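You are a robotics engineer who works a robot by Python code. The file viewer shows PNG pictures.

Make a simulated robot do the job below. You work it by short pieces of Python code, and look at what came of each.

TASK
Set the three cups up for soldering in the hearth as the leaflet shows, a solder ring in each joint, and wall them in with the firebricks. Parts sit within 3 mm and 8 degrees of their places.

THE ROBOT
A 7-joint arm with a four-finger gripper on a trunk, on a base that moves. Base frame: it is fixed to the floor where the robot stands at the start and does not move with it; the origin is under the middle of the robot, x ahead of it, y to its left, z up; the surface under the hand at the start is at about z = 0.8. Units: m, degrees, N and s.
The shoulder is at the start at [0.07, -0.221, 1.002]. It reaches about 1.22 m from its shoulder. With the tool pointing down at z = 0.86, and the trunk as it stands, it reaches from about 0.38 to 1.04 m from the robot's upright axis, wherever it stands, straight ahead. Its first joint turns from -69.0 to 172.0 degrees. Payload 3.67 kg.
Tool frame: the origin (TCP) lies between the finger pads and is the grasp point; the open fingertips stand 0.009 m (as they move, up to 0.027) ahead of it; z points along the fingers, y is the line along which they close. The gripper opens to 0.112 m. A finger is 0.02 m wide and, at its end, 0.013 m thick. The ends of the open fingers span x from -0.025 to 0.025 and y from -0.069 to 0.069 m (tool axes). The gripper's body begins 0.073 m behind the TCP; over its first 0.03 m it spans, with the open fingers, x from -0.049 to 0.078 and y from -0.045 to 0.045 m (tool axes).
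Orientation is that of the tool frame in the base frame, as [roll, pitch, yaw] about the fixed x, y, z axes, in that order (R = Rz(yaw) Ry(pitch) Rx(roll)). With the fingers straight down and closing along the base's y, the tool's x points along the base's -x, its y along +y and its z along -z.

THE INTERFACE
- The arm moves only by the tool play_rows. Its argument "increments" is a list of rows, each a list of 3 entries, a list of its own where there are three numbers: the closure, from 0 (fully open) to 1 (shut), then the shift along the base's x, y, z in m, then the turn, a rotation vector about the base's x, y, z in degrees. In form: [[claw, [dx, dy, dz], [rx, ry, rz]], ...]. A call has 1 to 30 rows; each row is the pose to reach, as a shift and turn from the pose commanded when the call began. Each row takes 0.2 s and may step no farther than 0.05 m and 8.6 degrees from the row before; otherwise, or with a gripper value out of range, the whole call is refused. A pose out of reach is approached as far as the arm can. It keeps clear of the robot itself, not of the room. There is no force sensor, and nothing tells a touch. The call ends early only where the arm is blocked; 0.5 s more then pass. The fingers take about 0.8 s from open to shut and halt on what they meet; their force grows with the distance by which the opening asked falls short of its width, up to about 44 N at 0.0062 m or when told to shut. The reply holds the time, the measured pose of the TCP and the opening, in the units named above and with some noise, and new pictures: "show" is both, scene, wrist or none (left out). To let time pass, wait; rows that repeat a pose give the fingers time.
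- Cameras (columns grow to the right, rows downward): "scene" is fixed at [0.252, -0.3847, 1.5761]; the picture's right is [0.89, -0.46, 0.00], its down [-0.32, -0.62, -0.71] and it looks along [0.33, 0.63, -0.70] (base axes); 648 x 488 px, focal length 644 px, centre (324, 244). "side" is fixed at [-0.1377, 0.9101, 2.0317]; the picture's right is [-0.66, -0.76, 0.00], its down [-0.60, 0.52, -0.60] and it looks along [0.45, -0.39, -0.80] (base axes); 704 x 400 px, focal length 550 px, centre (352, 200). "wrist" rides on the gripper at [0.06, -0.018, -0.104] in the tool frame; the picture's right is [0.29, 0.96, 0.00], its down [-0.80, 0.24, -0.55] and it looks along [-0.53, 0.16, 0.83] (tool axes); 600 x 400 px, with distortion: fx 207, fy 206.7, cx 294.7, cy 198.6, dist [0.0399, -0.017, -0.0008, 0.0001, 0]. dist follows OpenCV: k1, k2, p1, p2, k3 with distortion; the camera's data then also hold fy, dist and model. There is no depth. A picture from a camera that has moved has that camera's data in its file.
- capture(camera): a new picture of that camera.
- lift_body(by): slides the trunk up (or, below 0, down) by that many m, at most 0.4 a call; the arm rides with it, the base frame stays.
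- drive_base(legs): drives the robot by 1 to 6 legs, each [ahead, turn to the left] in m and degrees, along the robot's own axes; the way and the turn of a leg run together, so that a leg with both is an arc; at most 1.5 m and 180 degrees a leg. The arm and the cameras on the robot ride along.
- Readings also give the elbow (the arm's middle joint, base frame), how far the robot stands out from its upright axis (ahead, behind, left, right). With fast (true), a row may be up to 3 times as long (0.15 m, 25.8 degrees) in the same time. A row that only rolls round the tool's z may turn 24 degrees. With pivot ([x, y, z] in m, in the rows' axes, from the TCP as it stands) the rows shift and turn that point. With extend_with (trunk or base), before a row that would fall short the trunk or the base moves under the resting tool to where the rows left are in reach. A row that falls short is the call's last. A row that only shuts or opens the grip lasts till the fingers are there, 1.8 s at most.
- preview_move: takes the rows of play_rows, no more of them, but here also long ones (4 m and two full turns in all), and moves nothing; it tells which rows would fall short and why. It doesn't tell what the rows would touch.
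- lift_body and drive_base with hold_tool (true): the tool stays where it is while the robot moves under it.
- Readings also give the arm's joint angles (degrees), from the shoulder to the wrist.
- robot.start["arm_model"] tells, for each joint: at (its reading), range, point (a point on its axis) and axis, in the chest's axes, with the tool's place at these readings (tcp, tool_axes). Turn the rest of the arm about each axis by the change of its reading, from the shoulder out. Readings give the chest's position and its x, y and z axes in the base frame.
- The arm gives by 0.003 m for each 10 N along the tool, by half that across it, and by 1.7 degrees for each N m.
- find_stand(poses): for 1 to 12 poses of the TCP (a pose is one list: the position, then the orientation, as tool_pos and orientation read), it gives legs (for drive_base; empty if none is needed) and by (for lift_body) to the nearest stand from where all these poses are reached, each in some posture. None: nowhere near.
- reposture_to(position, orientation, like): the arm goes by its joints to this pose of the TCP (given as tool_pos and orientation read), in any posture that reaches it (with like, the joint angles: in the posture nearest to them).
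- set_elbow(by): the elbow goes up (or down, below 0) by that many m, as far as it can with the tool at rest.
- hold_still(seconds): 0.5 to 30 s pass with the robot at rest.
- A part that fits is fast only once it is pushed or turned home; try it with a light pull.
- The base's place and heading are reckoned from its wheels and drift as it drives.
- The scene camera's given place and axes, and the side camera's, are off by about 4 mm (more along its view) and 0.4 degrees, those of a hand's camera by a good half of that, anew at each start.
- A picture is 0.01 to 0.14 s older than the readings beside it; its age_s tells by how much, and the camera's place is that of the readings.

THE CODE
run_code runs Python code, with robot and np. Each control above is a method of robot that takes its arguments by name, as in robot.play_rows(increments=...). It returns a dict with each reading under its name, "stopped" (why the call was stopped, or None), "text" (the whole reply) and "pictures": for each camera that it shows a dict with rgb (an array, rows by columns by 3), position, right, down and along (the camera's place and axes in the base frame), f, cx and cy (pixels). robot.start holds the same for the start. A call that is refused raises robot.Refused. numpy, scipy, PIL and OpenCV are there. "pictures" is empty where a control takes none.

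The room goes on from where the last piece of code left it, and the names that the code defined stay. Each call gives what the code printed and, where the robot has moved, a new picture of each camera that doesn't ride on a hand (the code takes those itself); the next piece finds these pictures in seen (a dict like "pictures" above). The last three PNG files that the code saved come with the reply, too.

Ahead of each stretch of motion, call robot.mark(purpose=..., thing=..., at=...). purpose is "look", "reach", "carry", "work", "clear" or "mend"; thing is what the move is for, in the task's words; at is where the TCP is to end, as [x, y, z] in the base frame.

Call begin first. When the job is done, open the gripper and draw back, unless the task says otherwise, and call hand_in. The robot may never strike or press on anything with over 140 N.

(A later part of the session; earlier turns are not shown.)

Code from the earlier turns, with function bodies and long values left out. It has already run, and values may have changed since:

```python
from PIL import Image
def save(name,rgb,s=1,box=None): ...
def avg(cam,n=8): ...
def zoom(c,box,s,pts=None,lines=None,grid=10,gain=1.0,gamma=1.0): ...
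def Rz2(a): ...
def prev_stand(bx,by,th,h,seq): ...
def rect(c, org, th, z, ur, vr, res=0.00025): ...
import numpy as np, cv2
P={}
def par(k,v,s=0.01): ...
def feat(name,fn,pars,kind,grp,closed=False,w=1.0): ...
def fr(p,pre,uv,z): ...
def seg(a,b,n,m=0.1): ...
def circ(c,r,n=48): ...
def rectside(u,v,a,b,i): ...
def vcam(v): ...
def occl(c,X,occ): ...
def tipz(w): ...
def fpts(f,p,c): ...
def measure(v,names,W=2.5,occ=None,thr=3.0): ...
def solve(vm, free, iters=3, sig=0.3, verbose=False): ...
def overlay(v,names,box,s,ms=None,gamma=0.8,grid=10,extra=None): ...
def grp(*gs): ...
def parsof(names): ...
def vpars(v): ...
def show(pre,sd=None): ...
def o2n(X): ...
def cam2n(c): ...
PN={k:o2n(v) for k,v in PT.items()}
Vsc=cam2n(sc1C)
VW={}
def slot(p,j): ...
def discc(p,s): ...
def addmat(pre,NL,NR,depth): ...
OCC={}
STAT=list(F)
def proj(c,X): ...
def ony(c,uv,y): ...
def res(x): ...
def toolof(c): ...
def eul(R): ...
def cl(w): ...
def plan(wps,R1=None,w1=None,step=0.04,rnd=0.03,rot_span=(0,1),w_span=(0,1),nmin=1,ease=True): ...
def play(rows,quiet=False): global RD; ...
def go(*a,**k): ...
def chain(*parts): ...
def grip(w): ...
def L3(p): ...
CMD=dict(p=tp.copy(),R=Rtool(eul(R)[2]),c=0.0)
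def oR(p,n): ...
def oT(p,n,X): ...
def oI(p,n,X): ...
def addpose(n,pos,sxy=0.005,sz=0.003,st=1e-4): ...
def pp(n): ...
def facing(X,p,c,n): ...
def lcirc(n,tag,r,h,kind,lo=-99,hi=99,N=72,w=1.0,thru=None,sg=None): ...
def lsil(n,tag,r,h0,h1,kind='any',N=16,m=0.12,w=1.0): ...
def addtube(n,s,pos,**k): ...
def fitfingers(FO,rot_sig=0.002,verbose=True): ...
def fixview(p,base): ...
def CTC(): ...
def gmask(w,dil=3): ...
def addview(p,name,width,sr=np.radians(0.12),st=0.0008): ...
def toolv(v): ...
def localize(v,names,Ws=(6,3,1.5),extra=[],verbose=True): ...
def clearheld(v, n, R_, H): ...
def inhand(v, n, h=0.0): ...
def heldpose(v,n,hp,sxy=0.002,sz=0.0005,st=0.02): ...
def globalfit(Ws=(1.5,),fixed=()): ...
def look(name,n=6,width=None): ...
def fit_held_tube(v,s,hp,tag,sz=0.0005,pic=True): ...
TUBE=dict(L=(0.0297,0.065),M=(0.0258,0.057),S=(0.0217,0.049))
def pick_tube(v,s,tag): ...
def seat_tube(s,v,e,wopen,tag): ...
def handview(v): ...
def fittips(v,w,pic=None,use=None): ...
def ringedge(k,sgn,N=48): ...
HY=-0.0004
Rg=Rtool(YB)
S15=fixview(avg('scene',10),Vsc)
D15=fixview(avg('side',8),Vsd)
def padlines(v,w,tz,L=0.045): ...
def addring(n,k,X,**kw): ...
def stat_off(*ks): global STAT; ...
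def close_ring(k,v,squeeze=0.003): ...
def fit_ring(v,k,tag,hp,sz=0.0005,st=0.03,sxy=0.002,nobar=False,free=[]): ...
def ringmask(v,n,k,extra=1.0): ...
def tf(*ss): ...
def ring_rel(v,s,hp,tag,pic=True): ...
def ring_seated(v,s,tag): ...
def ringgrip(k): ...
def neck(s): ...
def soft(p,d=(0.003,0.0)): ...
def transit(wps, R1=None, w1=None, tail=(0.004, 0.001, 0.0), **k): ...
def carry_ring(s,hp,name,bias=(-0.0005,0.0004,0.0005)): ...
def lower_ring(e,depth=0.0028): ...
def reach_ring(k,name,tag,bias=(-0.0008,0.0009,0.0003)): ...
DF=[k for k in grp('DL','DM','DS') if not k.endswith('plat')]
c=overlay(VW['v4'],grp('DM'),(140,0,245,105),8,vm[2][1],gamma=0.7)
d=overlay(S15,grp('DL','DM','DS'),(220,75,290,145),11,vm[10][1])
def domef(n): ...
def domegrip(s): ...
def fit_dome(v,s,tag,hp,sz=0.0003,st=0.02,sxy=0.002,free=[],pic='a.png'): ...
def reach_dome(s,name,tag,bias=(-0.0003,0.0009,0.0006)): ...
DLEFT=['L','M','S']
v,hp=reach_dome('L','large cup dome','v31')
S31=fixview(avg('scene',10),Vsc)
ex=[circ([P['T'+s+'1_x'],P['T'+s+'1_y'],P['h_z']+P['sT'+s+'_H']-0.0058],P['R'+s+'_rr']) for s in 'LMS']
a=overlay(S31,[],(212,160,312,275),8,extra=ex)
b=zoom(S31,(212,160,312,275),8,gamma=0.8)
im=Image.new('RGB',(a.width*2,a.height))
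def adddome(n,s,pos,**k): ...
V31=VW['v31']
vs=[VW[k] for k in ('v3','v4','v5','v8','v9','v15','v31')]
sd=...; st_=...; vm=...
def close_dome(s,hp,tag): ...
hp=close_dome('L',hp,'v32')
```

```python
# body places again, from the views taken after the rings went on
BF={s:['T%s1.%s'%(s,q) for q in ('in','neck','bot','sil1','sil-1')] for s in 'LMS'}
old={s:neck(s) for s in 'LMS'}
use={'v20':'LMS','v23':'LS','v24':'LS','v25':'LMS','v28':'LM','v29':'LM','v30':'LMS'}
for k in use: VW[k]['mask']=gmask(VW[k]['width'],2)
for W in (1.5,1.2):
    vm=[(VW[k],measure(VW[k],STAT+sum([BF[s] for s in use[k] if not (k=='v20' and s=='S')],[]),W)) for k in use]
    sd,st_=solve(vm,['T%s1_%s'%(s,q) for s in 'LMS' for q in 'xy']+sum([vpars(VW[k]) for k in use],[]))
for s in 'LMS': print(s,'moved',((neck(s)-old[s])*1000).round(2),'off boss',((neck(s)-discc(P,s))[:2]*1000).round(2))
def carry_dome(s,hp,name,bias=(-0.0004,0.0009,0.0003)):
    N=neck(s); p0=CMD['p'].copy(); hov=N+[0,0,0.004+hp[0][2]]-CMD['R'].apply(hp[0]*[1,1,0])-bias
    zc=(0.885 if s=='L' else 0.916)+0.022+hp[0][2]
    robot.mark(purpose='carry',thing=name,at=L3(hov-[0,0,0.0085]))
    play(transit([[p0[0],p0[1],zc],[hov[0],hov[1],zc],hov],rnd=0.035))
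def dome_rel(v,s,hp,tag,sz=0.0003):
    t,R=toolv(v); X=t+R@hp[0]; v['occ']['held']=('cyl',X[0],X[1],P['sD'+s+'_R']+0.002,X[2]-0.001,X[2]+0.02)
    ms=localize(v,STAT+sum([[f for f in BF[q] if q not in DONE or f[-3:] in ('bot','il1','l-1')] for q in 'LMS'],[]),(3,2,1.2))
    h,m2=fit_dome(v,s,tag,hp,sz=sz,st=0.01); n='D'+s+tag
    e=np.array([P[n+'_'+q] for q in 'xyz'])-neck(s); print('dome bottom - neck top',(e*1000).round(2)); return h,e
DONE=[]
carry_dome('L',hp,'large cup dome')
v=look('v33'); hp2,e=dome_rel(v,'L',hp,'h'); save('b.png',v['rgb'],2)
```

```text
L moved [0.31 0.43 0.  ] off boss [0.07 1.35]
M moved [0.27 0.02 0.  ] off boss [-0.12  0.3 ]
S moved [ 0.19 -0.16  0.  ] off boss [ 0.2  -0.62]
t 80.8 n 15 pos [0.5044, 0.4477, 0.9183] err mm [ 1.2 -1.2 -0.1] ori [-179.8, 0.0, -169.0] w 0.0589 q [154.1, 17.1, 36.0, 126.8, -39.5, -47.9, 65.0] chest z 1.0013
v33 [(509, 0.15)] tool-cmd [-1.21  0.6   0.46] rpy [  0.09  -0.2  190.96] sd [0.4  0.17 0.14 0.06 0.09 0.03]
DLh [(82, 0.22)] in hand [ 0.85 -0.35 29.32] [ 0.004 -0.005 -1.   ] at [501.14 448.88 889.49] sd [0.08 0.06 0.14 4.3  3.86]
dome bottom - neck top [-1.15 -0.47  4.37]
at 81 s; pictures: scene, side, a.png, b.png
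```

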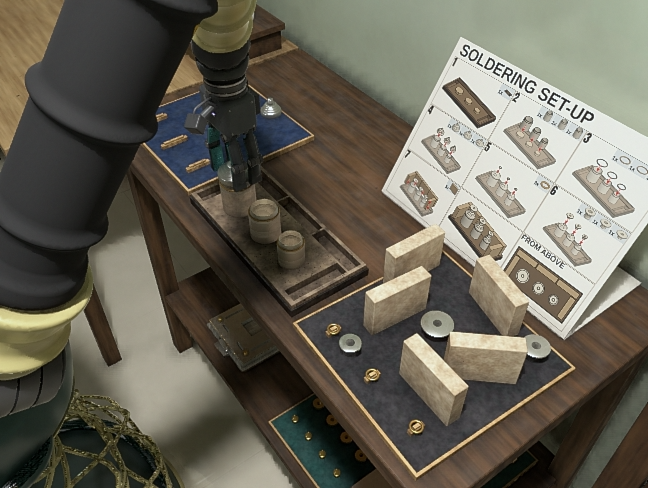

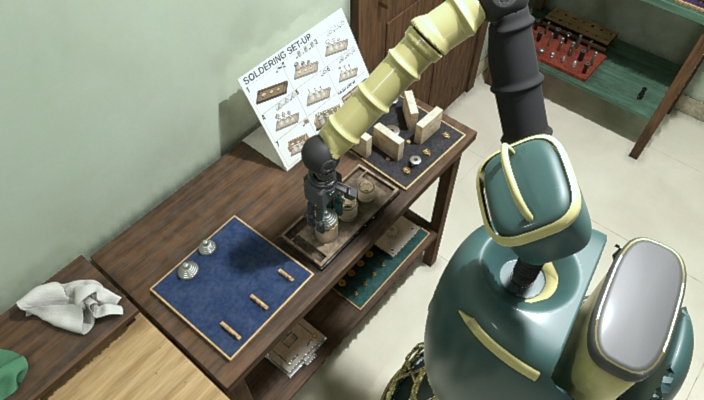

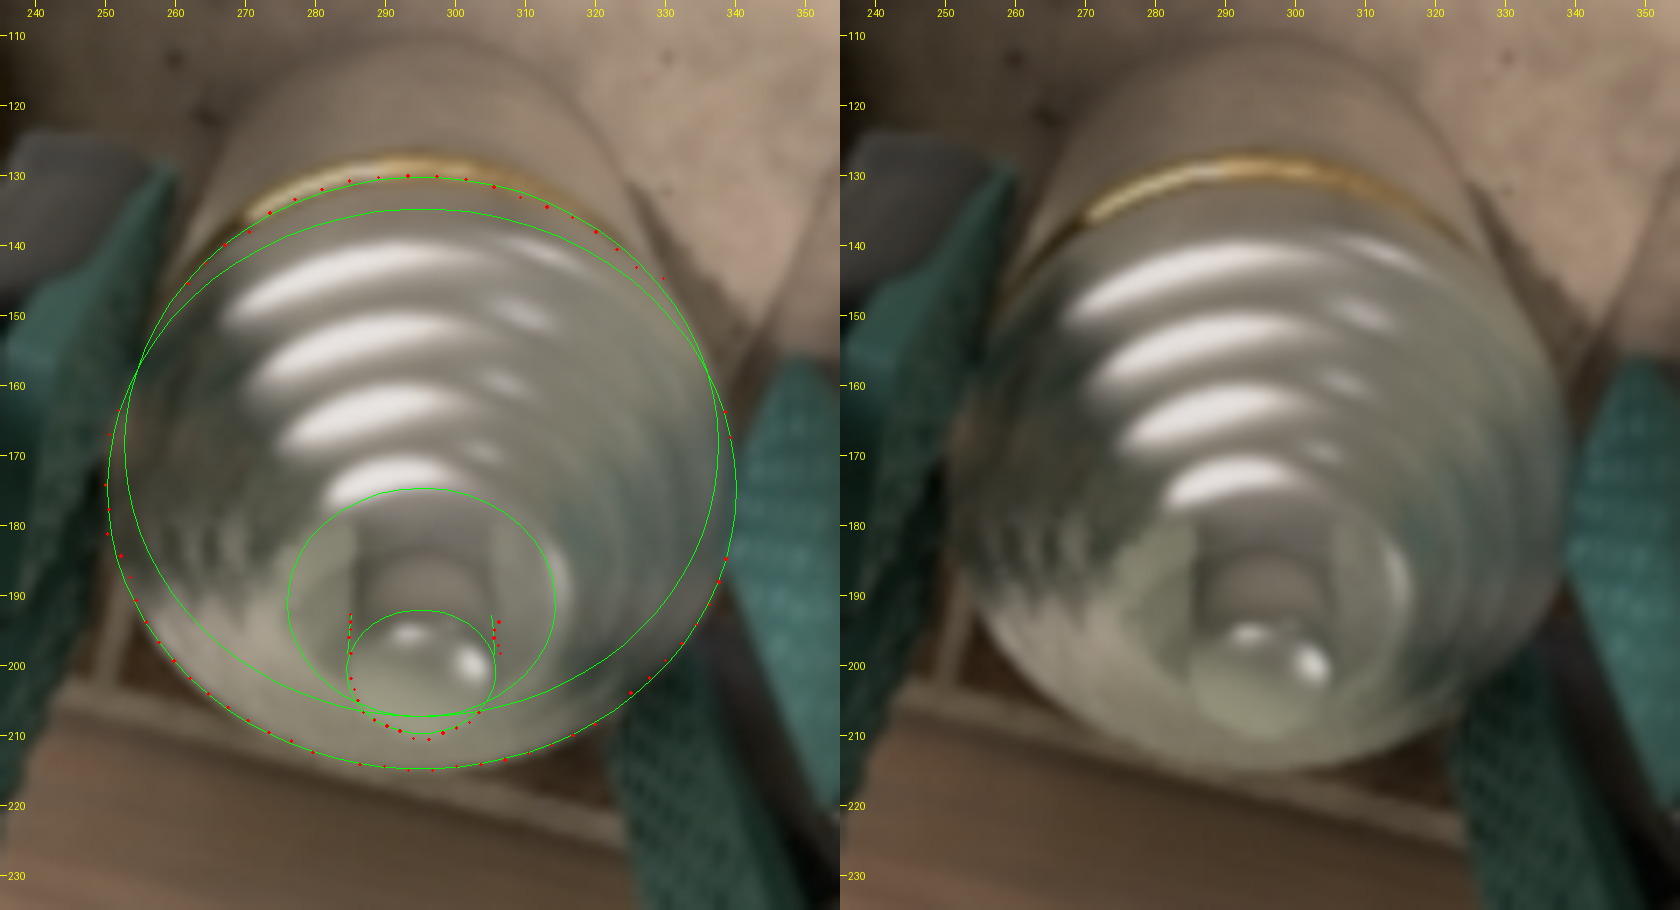

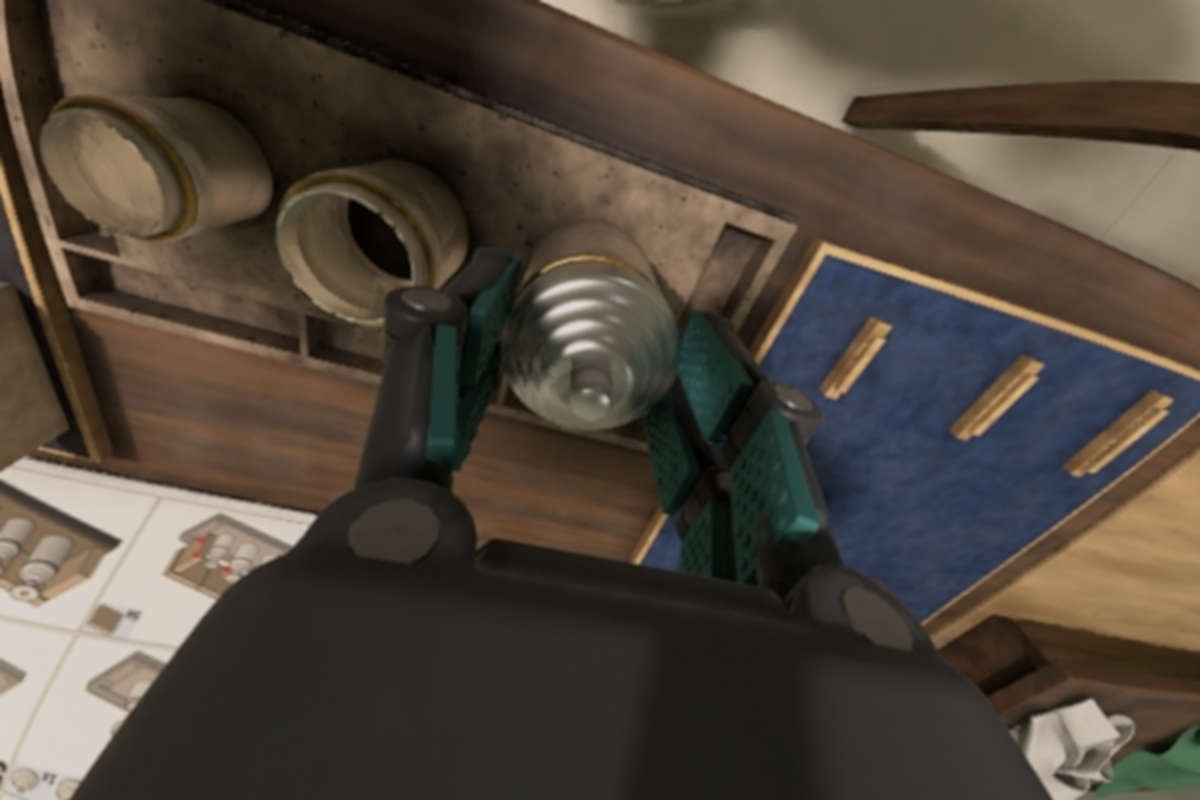

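```python
lower_ring(np.array([-0.0007,-0.0001,0.0042]),depth=0.0043)
v=look('v34'); hp2,e=dome_rel(v,'L',hp,'d',sz=0.001)
```

```text
t 81.9 n 3 pos [0.5025, 0.4492, 0.9092] err mm [-1.4  0.2 -0.4] ori [-179.7, 0.0, -169.0] w 0.0589 q [153.6, 16.6, 35.6, 127.0, -39.9, -46.8, 65.2] chest z 1.0013
v34 [(480, 0.13)] tool-cmd [-1.4   1.17  1.16] rpy [  0.18  -0.18 190.94] sd [0.39 0.17 0.15 0.06 0.08 0.03]
DLd [(81, 0.28)] in hand [ 1.24 -0.45 28.76] [ 0.006 -0.004 -1.   ] at [501.3  449.34 881.96] sd [0.11 0.07 0.18 4.23 3.88]
dome bottom - neck top [-0.99 -0.02 -3.16]
at 82 s; pictures: scene, side, a.png
```

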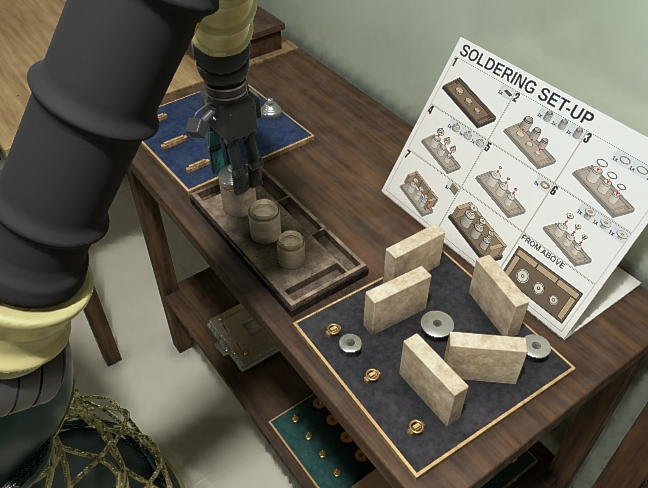

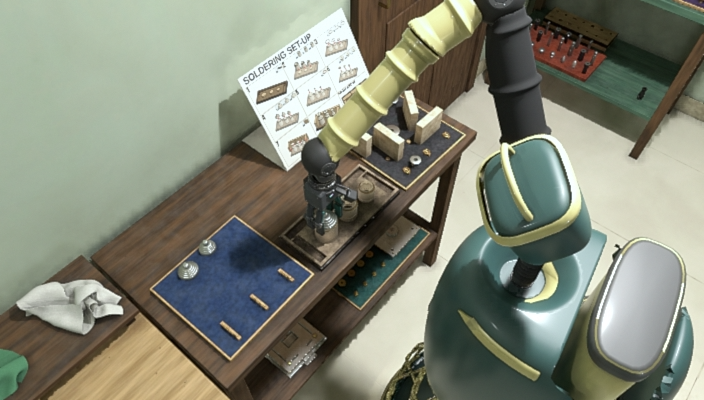

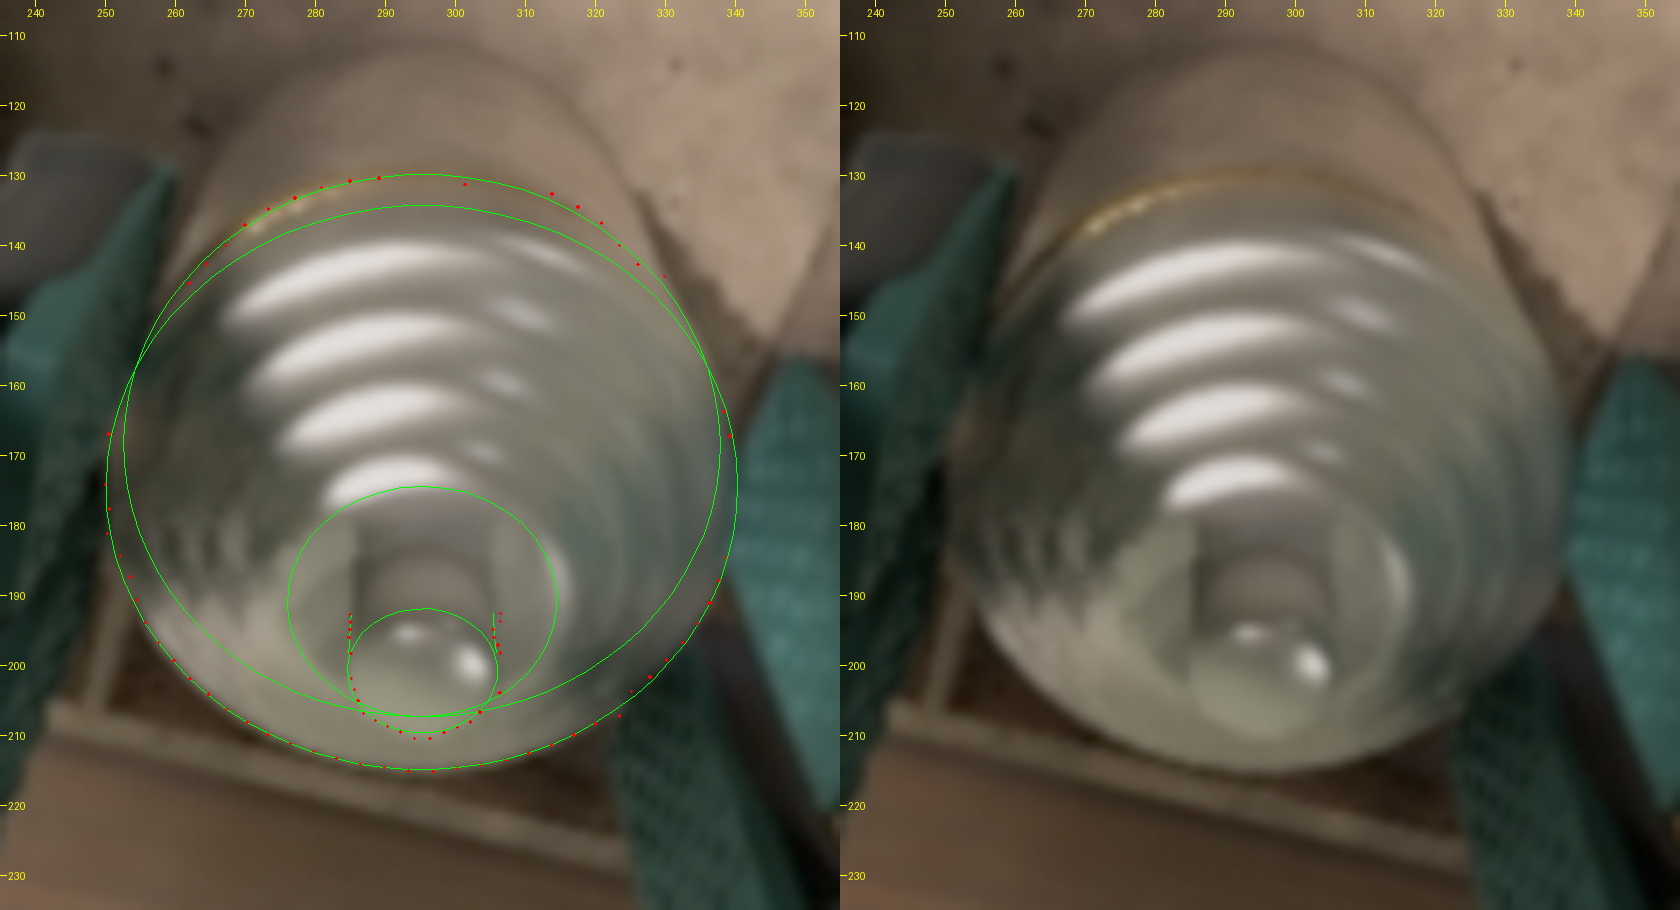

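```python
def release_dome(s,hp,name,tag):
    robot.mark(purpose='clear',thing=name,at=L3(CMD['p']+[0,0,0.05]))
    grip(RD['gripper_width']+0.007); v=look(tag); DONE.append(s)
    h,e=dome_rel(v,s,hp,'1',sz=0.001); print('tilt',np.degrees([P['D'+s+'1_ax'],P['D'+s+'1_ay']]).round(2))
    OCC['D'+s+'1']=('cyl',P['D'+s+'1_x'],P['D'+s+'1_y'],TUBE[s][0]+0.002,P['D'+s+'1_z'],P['D'+s+'1_z']+0.025)
    Image.open('a.png').save('c.png'); return e
e=release_dome('L',hp,'large cup dome','v35')
assert -0.006<e[2]<-0.0025
v,hp=reach_dome('M','middle cup dome','v36',bias=(0,0.0015,0.0003))
```

```text
t 82.4 n 1 pos [0.5037, 0.4485, 0.9098] err mm [-0.2 -0.5  0.2] ori [-179.8, 0.0, -169.0] w 0.0658 q [153.6, 16.6, 35.5, 127.0, -39.9, -46.7, 65.2] chest z 1.0013
v35 [(479, 0.13)] tool-cmd [-1.05  0.9   0.72] rpy [  0.07  -0.17 190.95] sd [0.39 0.17 0.15 0.06 0.09 0.03]
DL1 [(84, 0.21)] in hand [ 0.32 -0.07 30.64] [ 0.001  0.    -1.   ] at [502.47 449.67 879.63] sd [0.11 0.07 0.17 4.52 3.83]
dome bottom - neck top [ 0.18  0.32 -5.49]
tilt [-0.11  0.07]
t 86.7 n 20 pos [0.6435, 0.7803, 0.8396] err mm [-0.6 -1.   0.1] ori [179.9, -0.2, -169.0] w 0.0636 q [126.1, -9.9, 42.3, 76.2, -32.8, -59.4, 59.7] chest z 1.0008
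v36 [(163, 0.16)] tool-cmd [-0.66  1.25 -0.21] rpy [ -0.18  -0.17 191.09] sd [1.08 1.03 0.38 0.16 0.15 0.08]
DMr [(90, 0.19)] in hand [-0.99 -0.35 30.97] [ 0.003  0.003 -1.   ] at [644.35 782.43 808.26] sd [0.06 0.05 0.08 0.1  0.1 ]
at 87 s; pictures: scene, side, c.png, a.png, b.png
```

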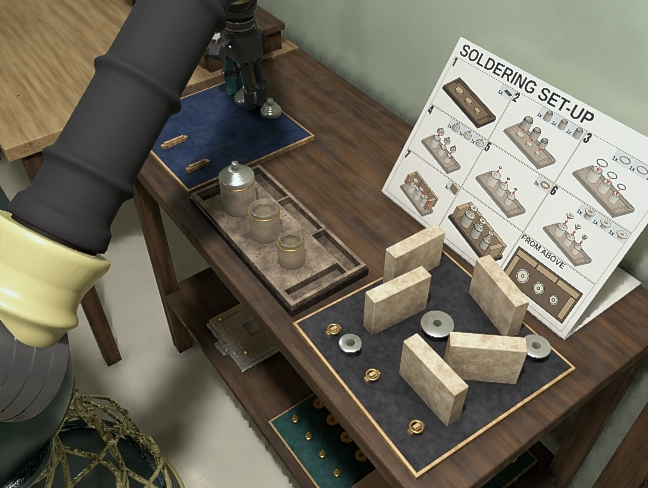

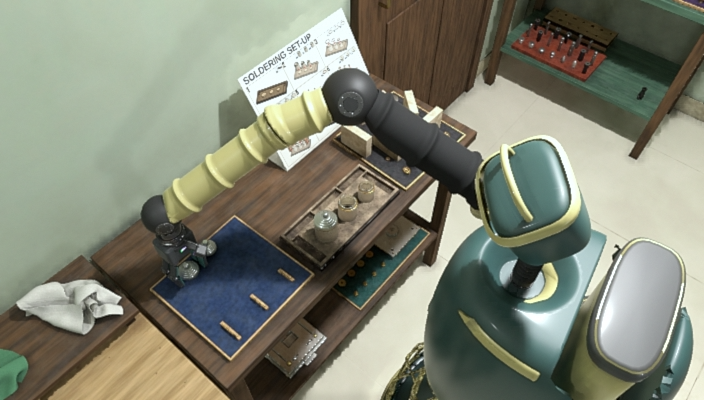

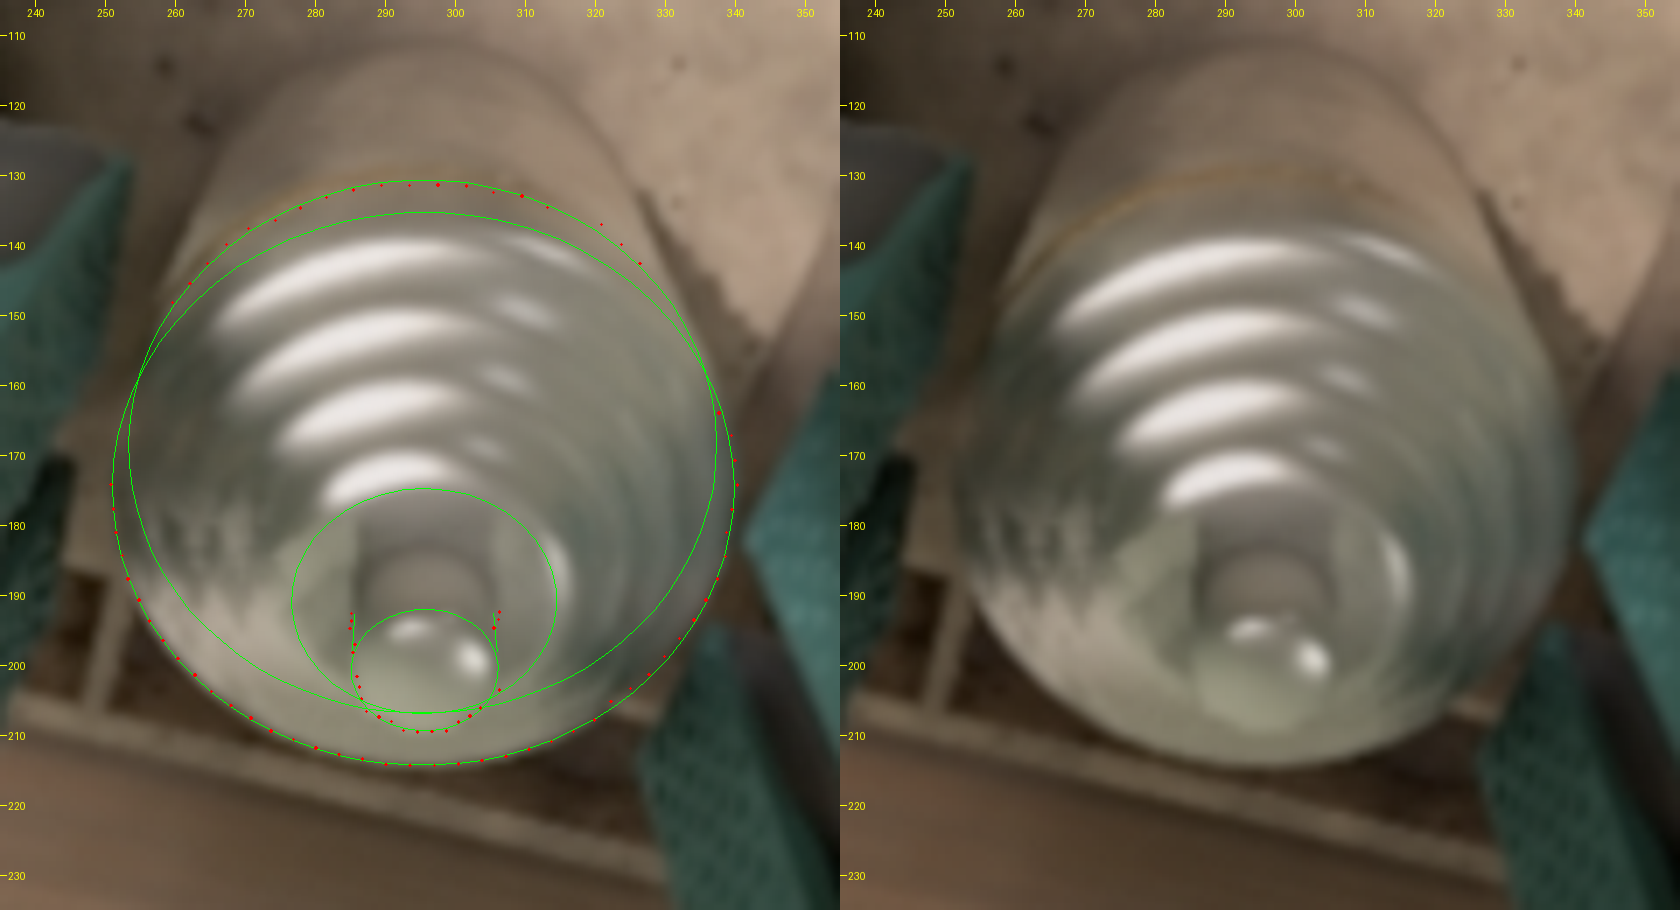

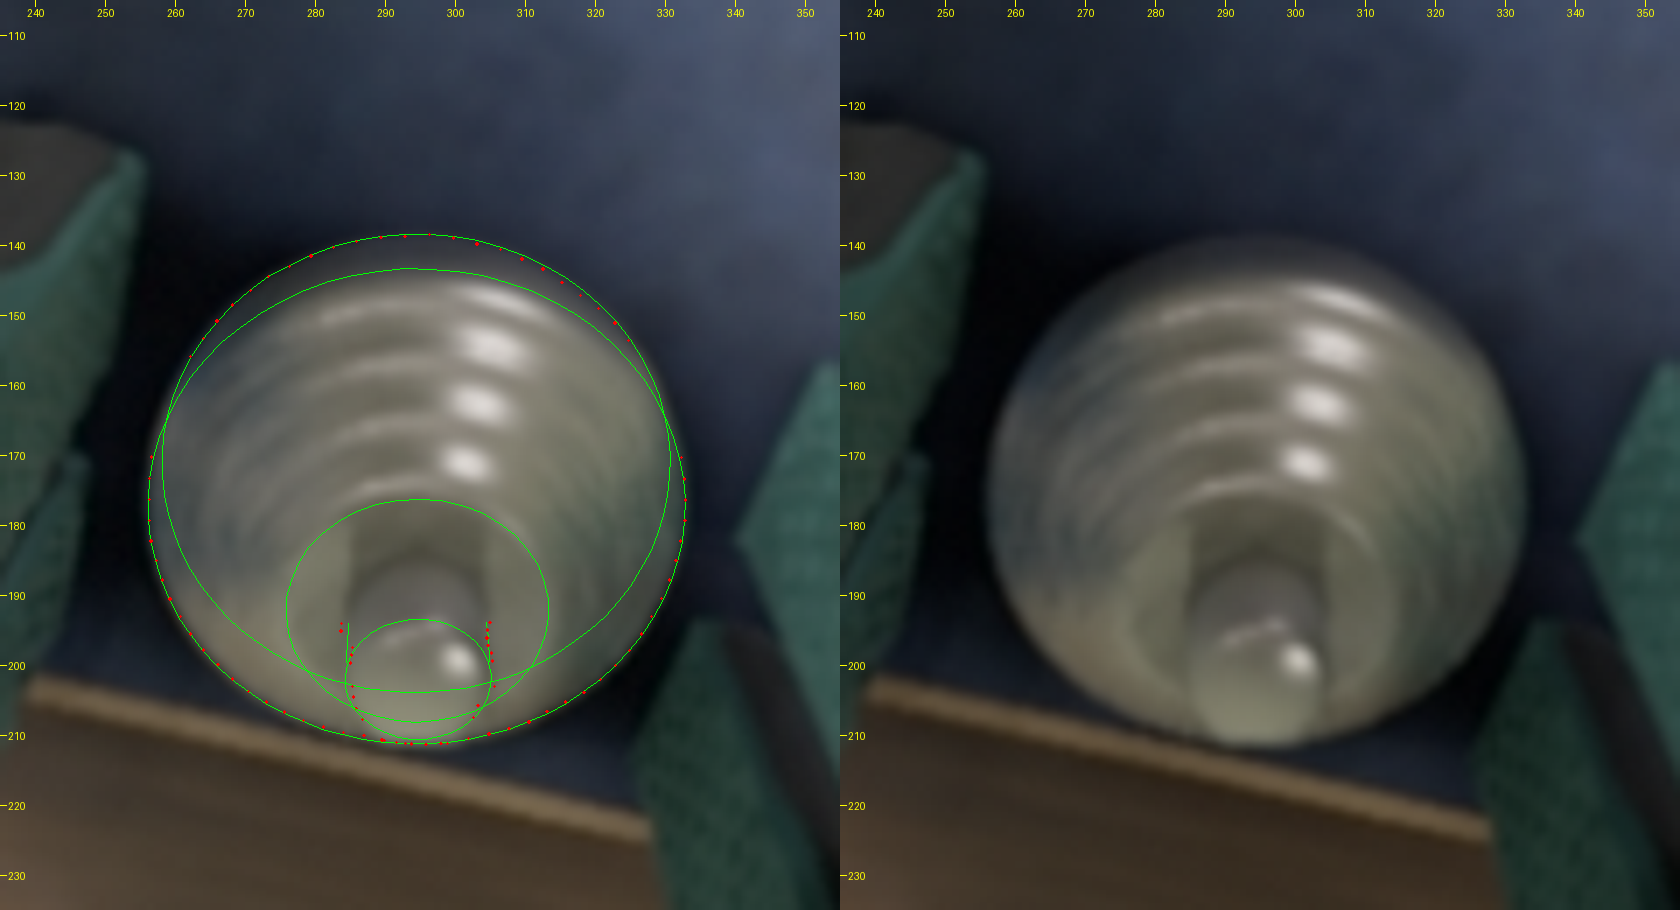

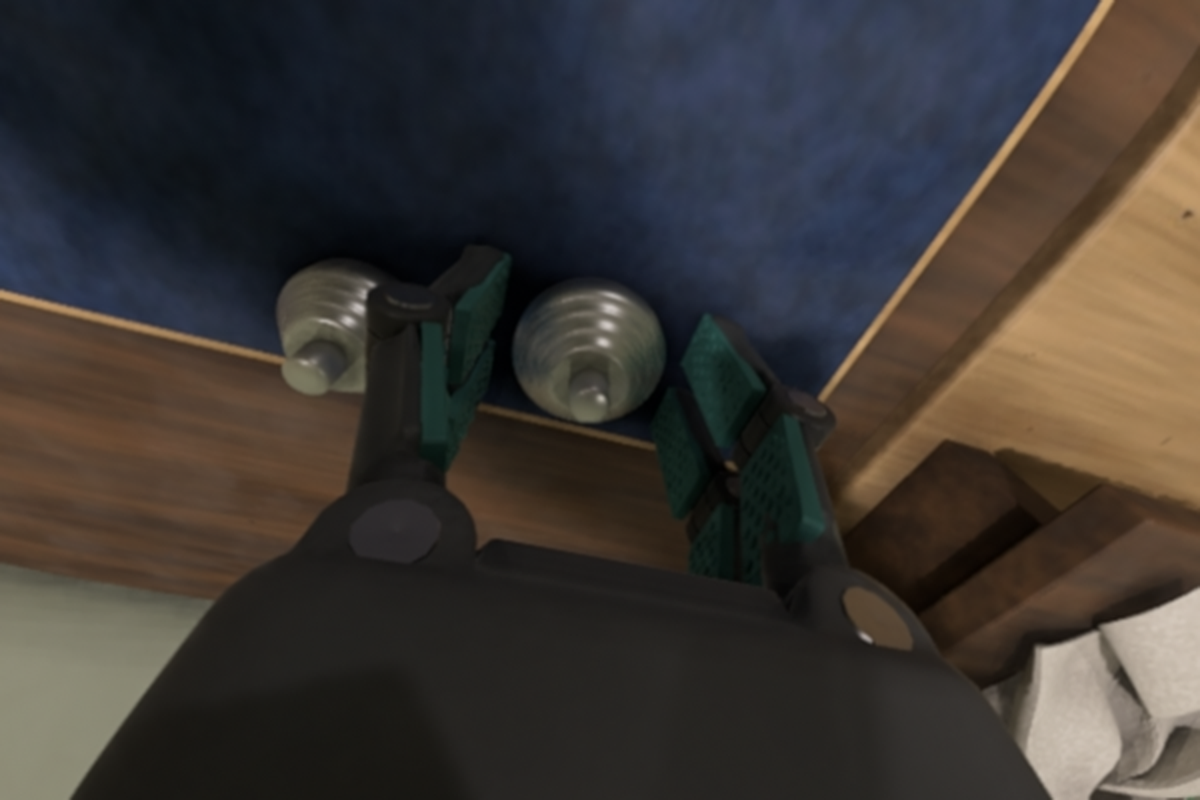

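```python
hp=close_dome('M',hp,'v37')
assert abs(RD['gripper_width']-0.0507)<0.002
carry_dome('M',hp,'middle cup dome',bias=(-0.0009,0.0009,0.0003))
v=look('v38'); hp2,e=dome_rel(v,'M',hp,'h'); save('b.png',v['rgb'],2)
```

```text
t 87.4 n 1 pos [0.6438, 0.7823, 0.839] err mm [-0.3  1.  -0.5] ori [179.9, -0.2, -169.0] w 0.0503 q [126.0, -10.0, 42.3, 76.0, -32.8, -59.6, 59.7] chest z 1.0008
v37 [(79, 0.1)] tool-cmd [-0.16  2.04 -0.69] rpy [ -0.21  -0.16 190.92] sd [1.34 1.45 0.73 0.26 0.16 0.1 ]
DMg [(89, 0.18)] in hand [-0.88 -0.43 30.59] [-0.012  0.005 -1.   ] at [644.76 783.13 808.17] sd [0.08 0.06 0.13 4.09 4.1 ]
t 92.4 n 24 pos [0.5174, 0.3642, 0.9121] err mm [1.2 0.  0.4] ori [179.9, -0.2, -169.0] w 0.0503 q [157.4, 25.3, 29.1, 131.4, -44.8, -48.7, 61.6] chest z 1.0017
v38 [(506, 0.15)] tool-cmd [0.5  1.59 1.87] rpy [ -0.19  -0.26 190.96] sd [0.31 0.15 0.17 0.06 0.08 0.03]
DMh [(78, 0.26)] in hand [-0.91 -0.4  30.57] [-0.014 -0.001 -1.   ] at [517.56 365.62 882.97] sd [0.1  0.07 0.16 4.92 4.49]
dome bottom - neck top [1.26 0.8  5.58]
at 92 s; pictures: scene, side, a.png, b.png
```

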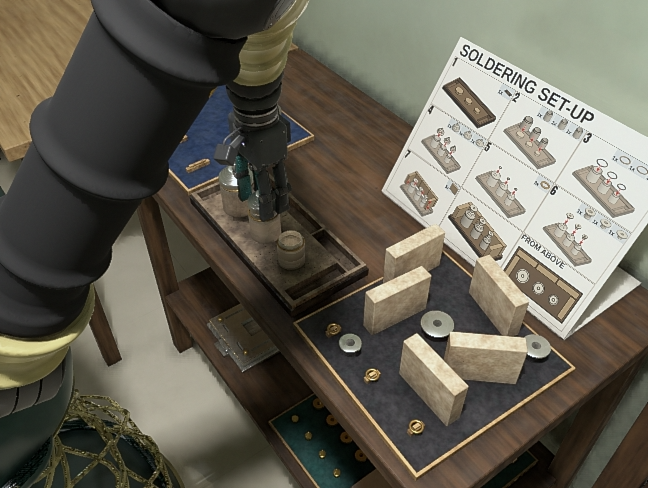

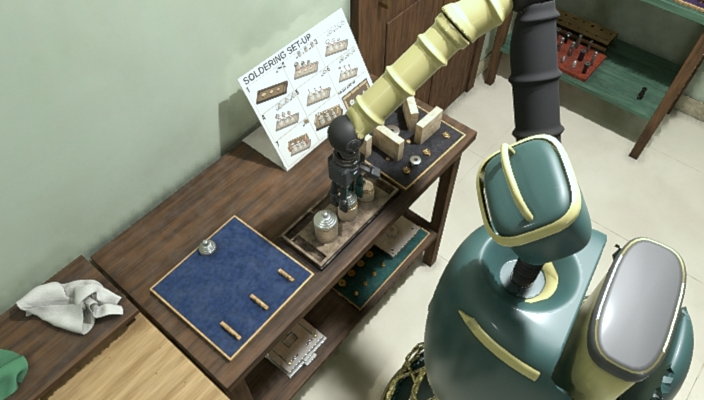

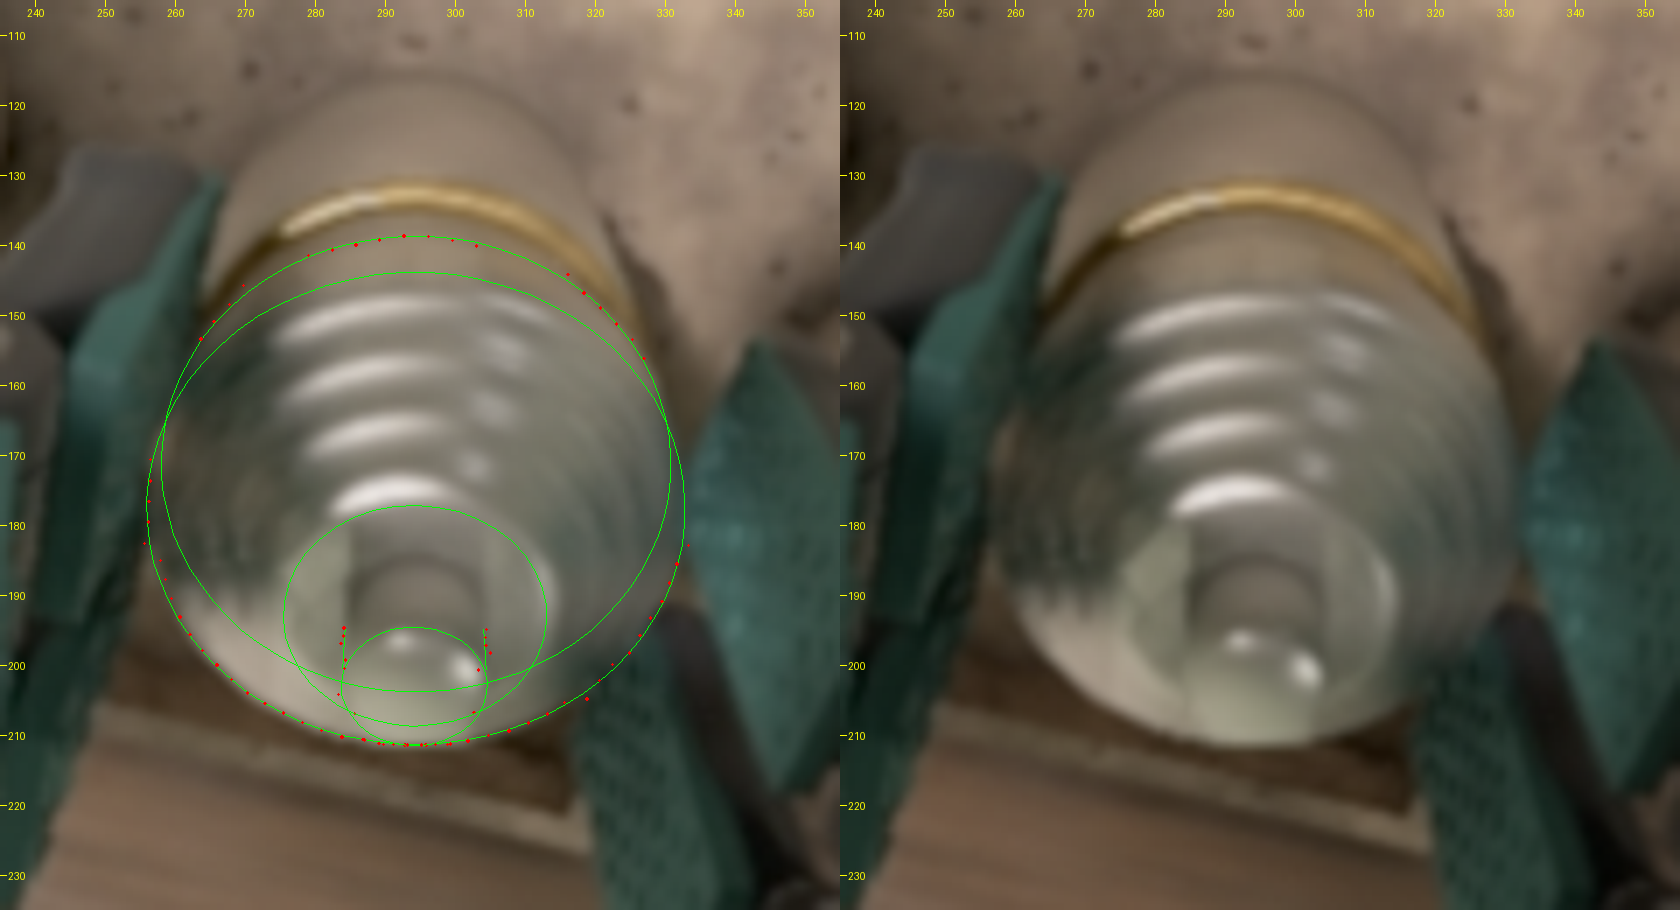

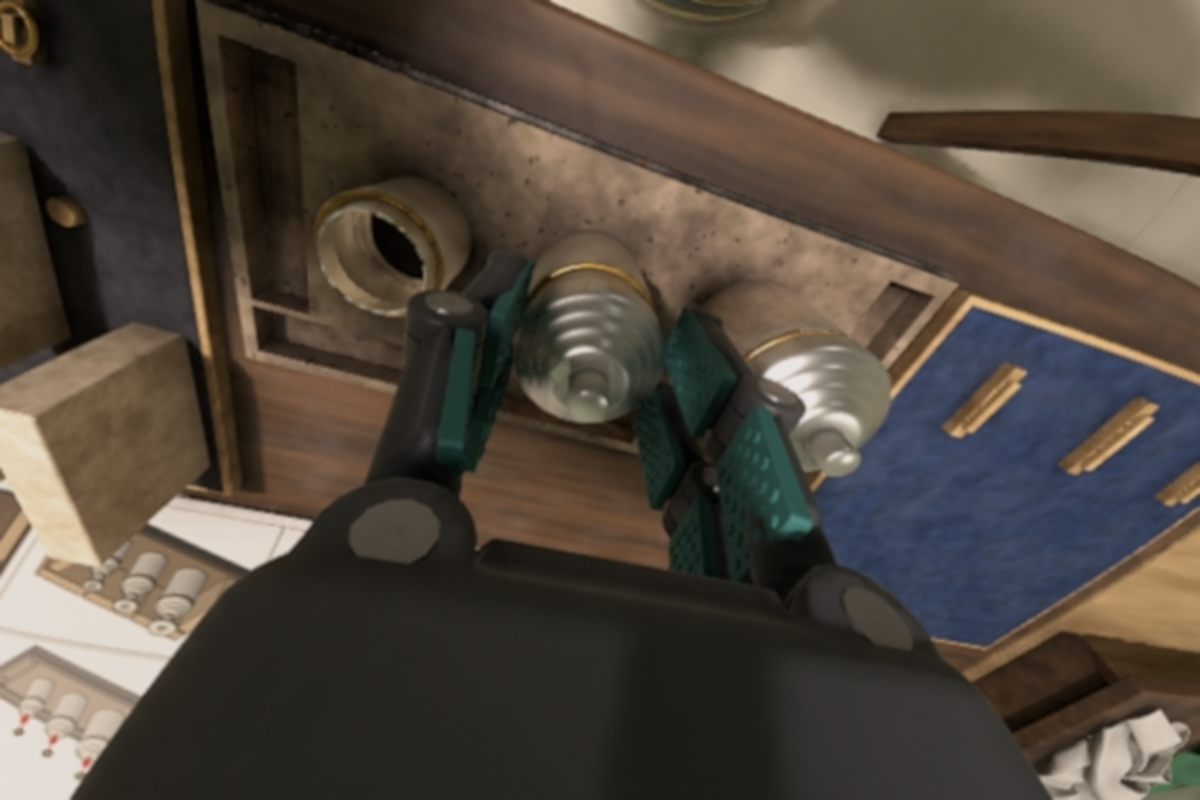

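```python
lower_ring(e*[0.85,0.9,1],depth=0.004)
v=look('v39'); hp2,e=dome_rel(v,'M',hp,'d',sz=0.0005)
```

```text
t 93.5 n 3 pos [0.5165, 0.3638, 0.901] err mm [ 1.3  0.3 -0.8] ori [179.9, -0.2, -169.0] w 0.0503 q [156.9, 24.8, 28.4, 132.1, -45.5, -47.2, 62.0] chest z 1.0017
v39 [(491, 0.15)] tool-cmd [-0.31  0.58  0.76] rpy [ -0.18  -0.25 190.97] sd [0.3  0.15 0.17 0.06 0.07 0.03]
DMd [(64, 0.19)] in hand [-1.24 -0.36 30.87] [-0.011  0.002 -1.   ] at [516.   363.99 871.68] sd [0.15 0.09 0.22 5.23 4.58]
dome bottom - neck top [-0.3  -0.83 -5.71]
at 94 s; pictures: scene, side, a.png
```

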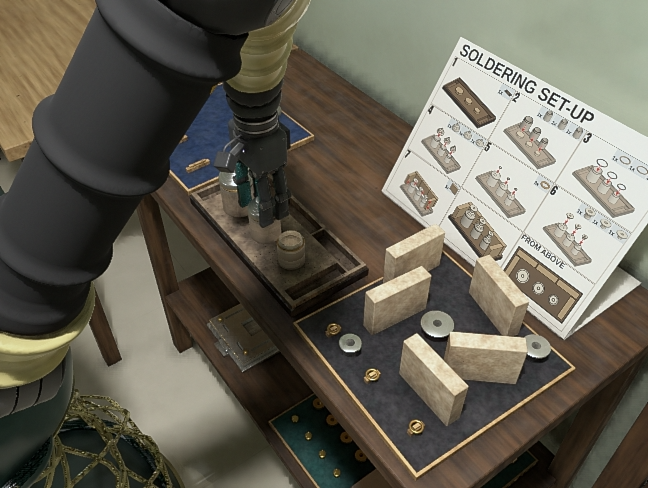

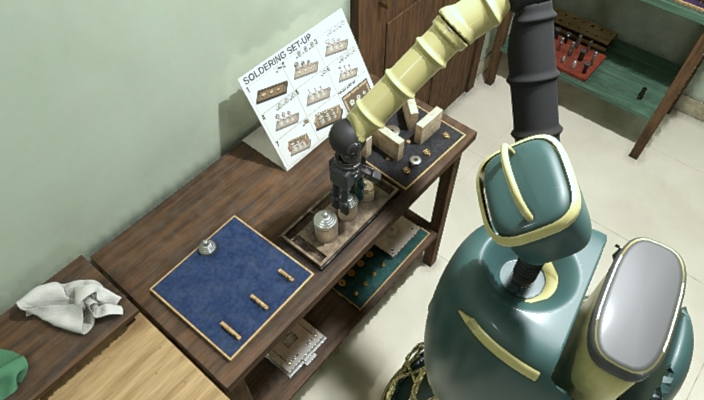

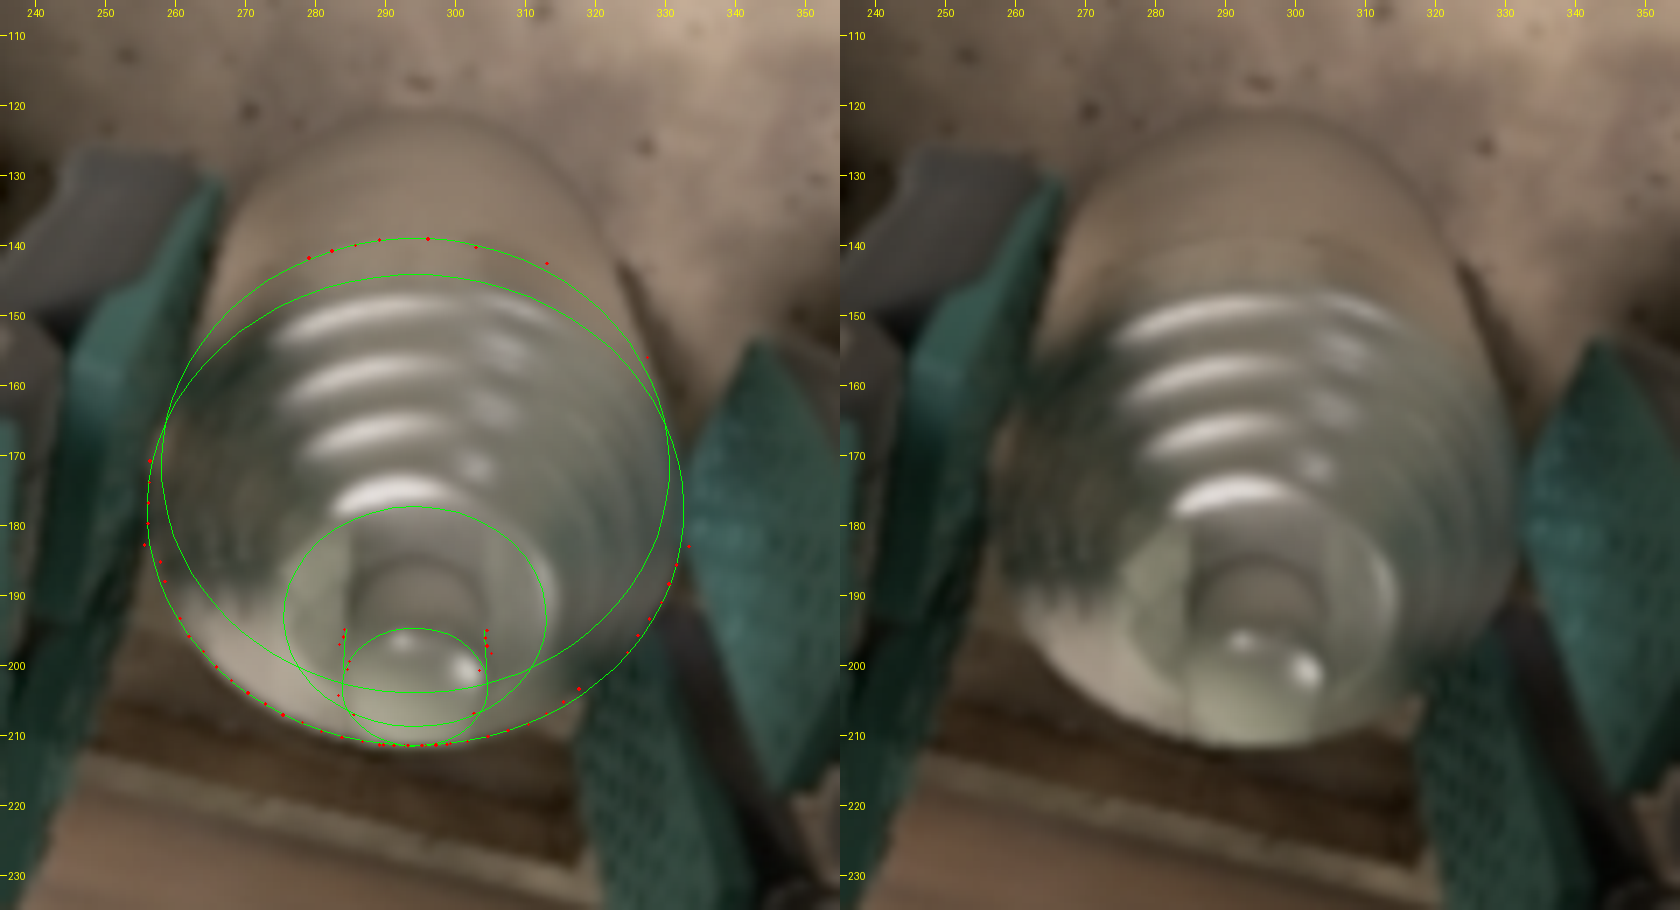

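```python
e=release_dome('M',hp,'middle cup dome','v40')
assert -0.008<e[2]<-0.0025
v,hp=reach_dome('S','small cup dome','v41',bias=(-0.0002,0.0014,0.0))
S41=fixview(avg('scene',10),Vsc); a=overlay(S41,grp('DL1','DM1'),(212,150,312,275),8); b=zoom(S41,(212,150,312,275),8,gamma=0.8)
im=Image.new('RGB',(a.width*2,a.height)); im.paste(a,(0,0)); im.paste(b,(a.width,0)); im.save('b.png')
```

```text
t 94.1 n 1 pos [0.5165, 0.3641, 0.9007] err mm [ 1.3  0.6 -1.1] ori [179.9, -0.2, -169.0] w 0.0577 q [156.9, 24.7, 28.4, 132.1, -45.4, -47.2, 62.0] chest z 1.0017
v40 [(488, 0.14)] tool-cmd [0.22 1.25 0.49] rpy [ -0.14  -0.27 190.97] sd [0.3  0.15 0.17 0.06 0.07 0.03]
DM1 [(67, 0.28)] in hand [-0.41 -0.56 30.41] [-0.016  0.008 -1.   ] at [515.75 364.28 871.87] sd [0.18 0.11 0.27 5.13 4.63]
dome bottom - neck top [-0.54 -0.54 -5.52]
tilt [-0.54  1.1 ]
t 98.8 n 21 pos [0.673, 0.7095, 0.8387] err mm [ 1.2 -0.2 -2. ] ori [179.9, -0.1, -169.0] w 0.0555 q [127.7, -3.3, 40.7, 82.9, -35.5, -57.1, 58.1] chest z 1.0016
v41 [(104, 0.13)] tool-cmd [-0.29  1.74 -1.62] rpy [ -0.19  -0.11 190.93] sd [1.08 1.05 0.54 0.16 0.16 0.17]
DSr [(71, 0.15)] in hand [-0.02 -0.86 30.67] [ 0.002  0.003 -1.   ] at [671.58 710.69 808.41] sd [0.07 0.05 0.09 0.1  0.1 ]
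at 99 s; pictures: scene, side, c.png, a.png, b.png
```

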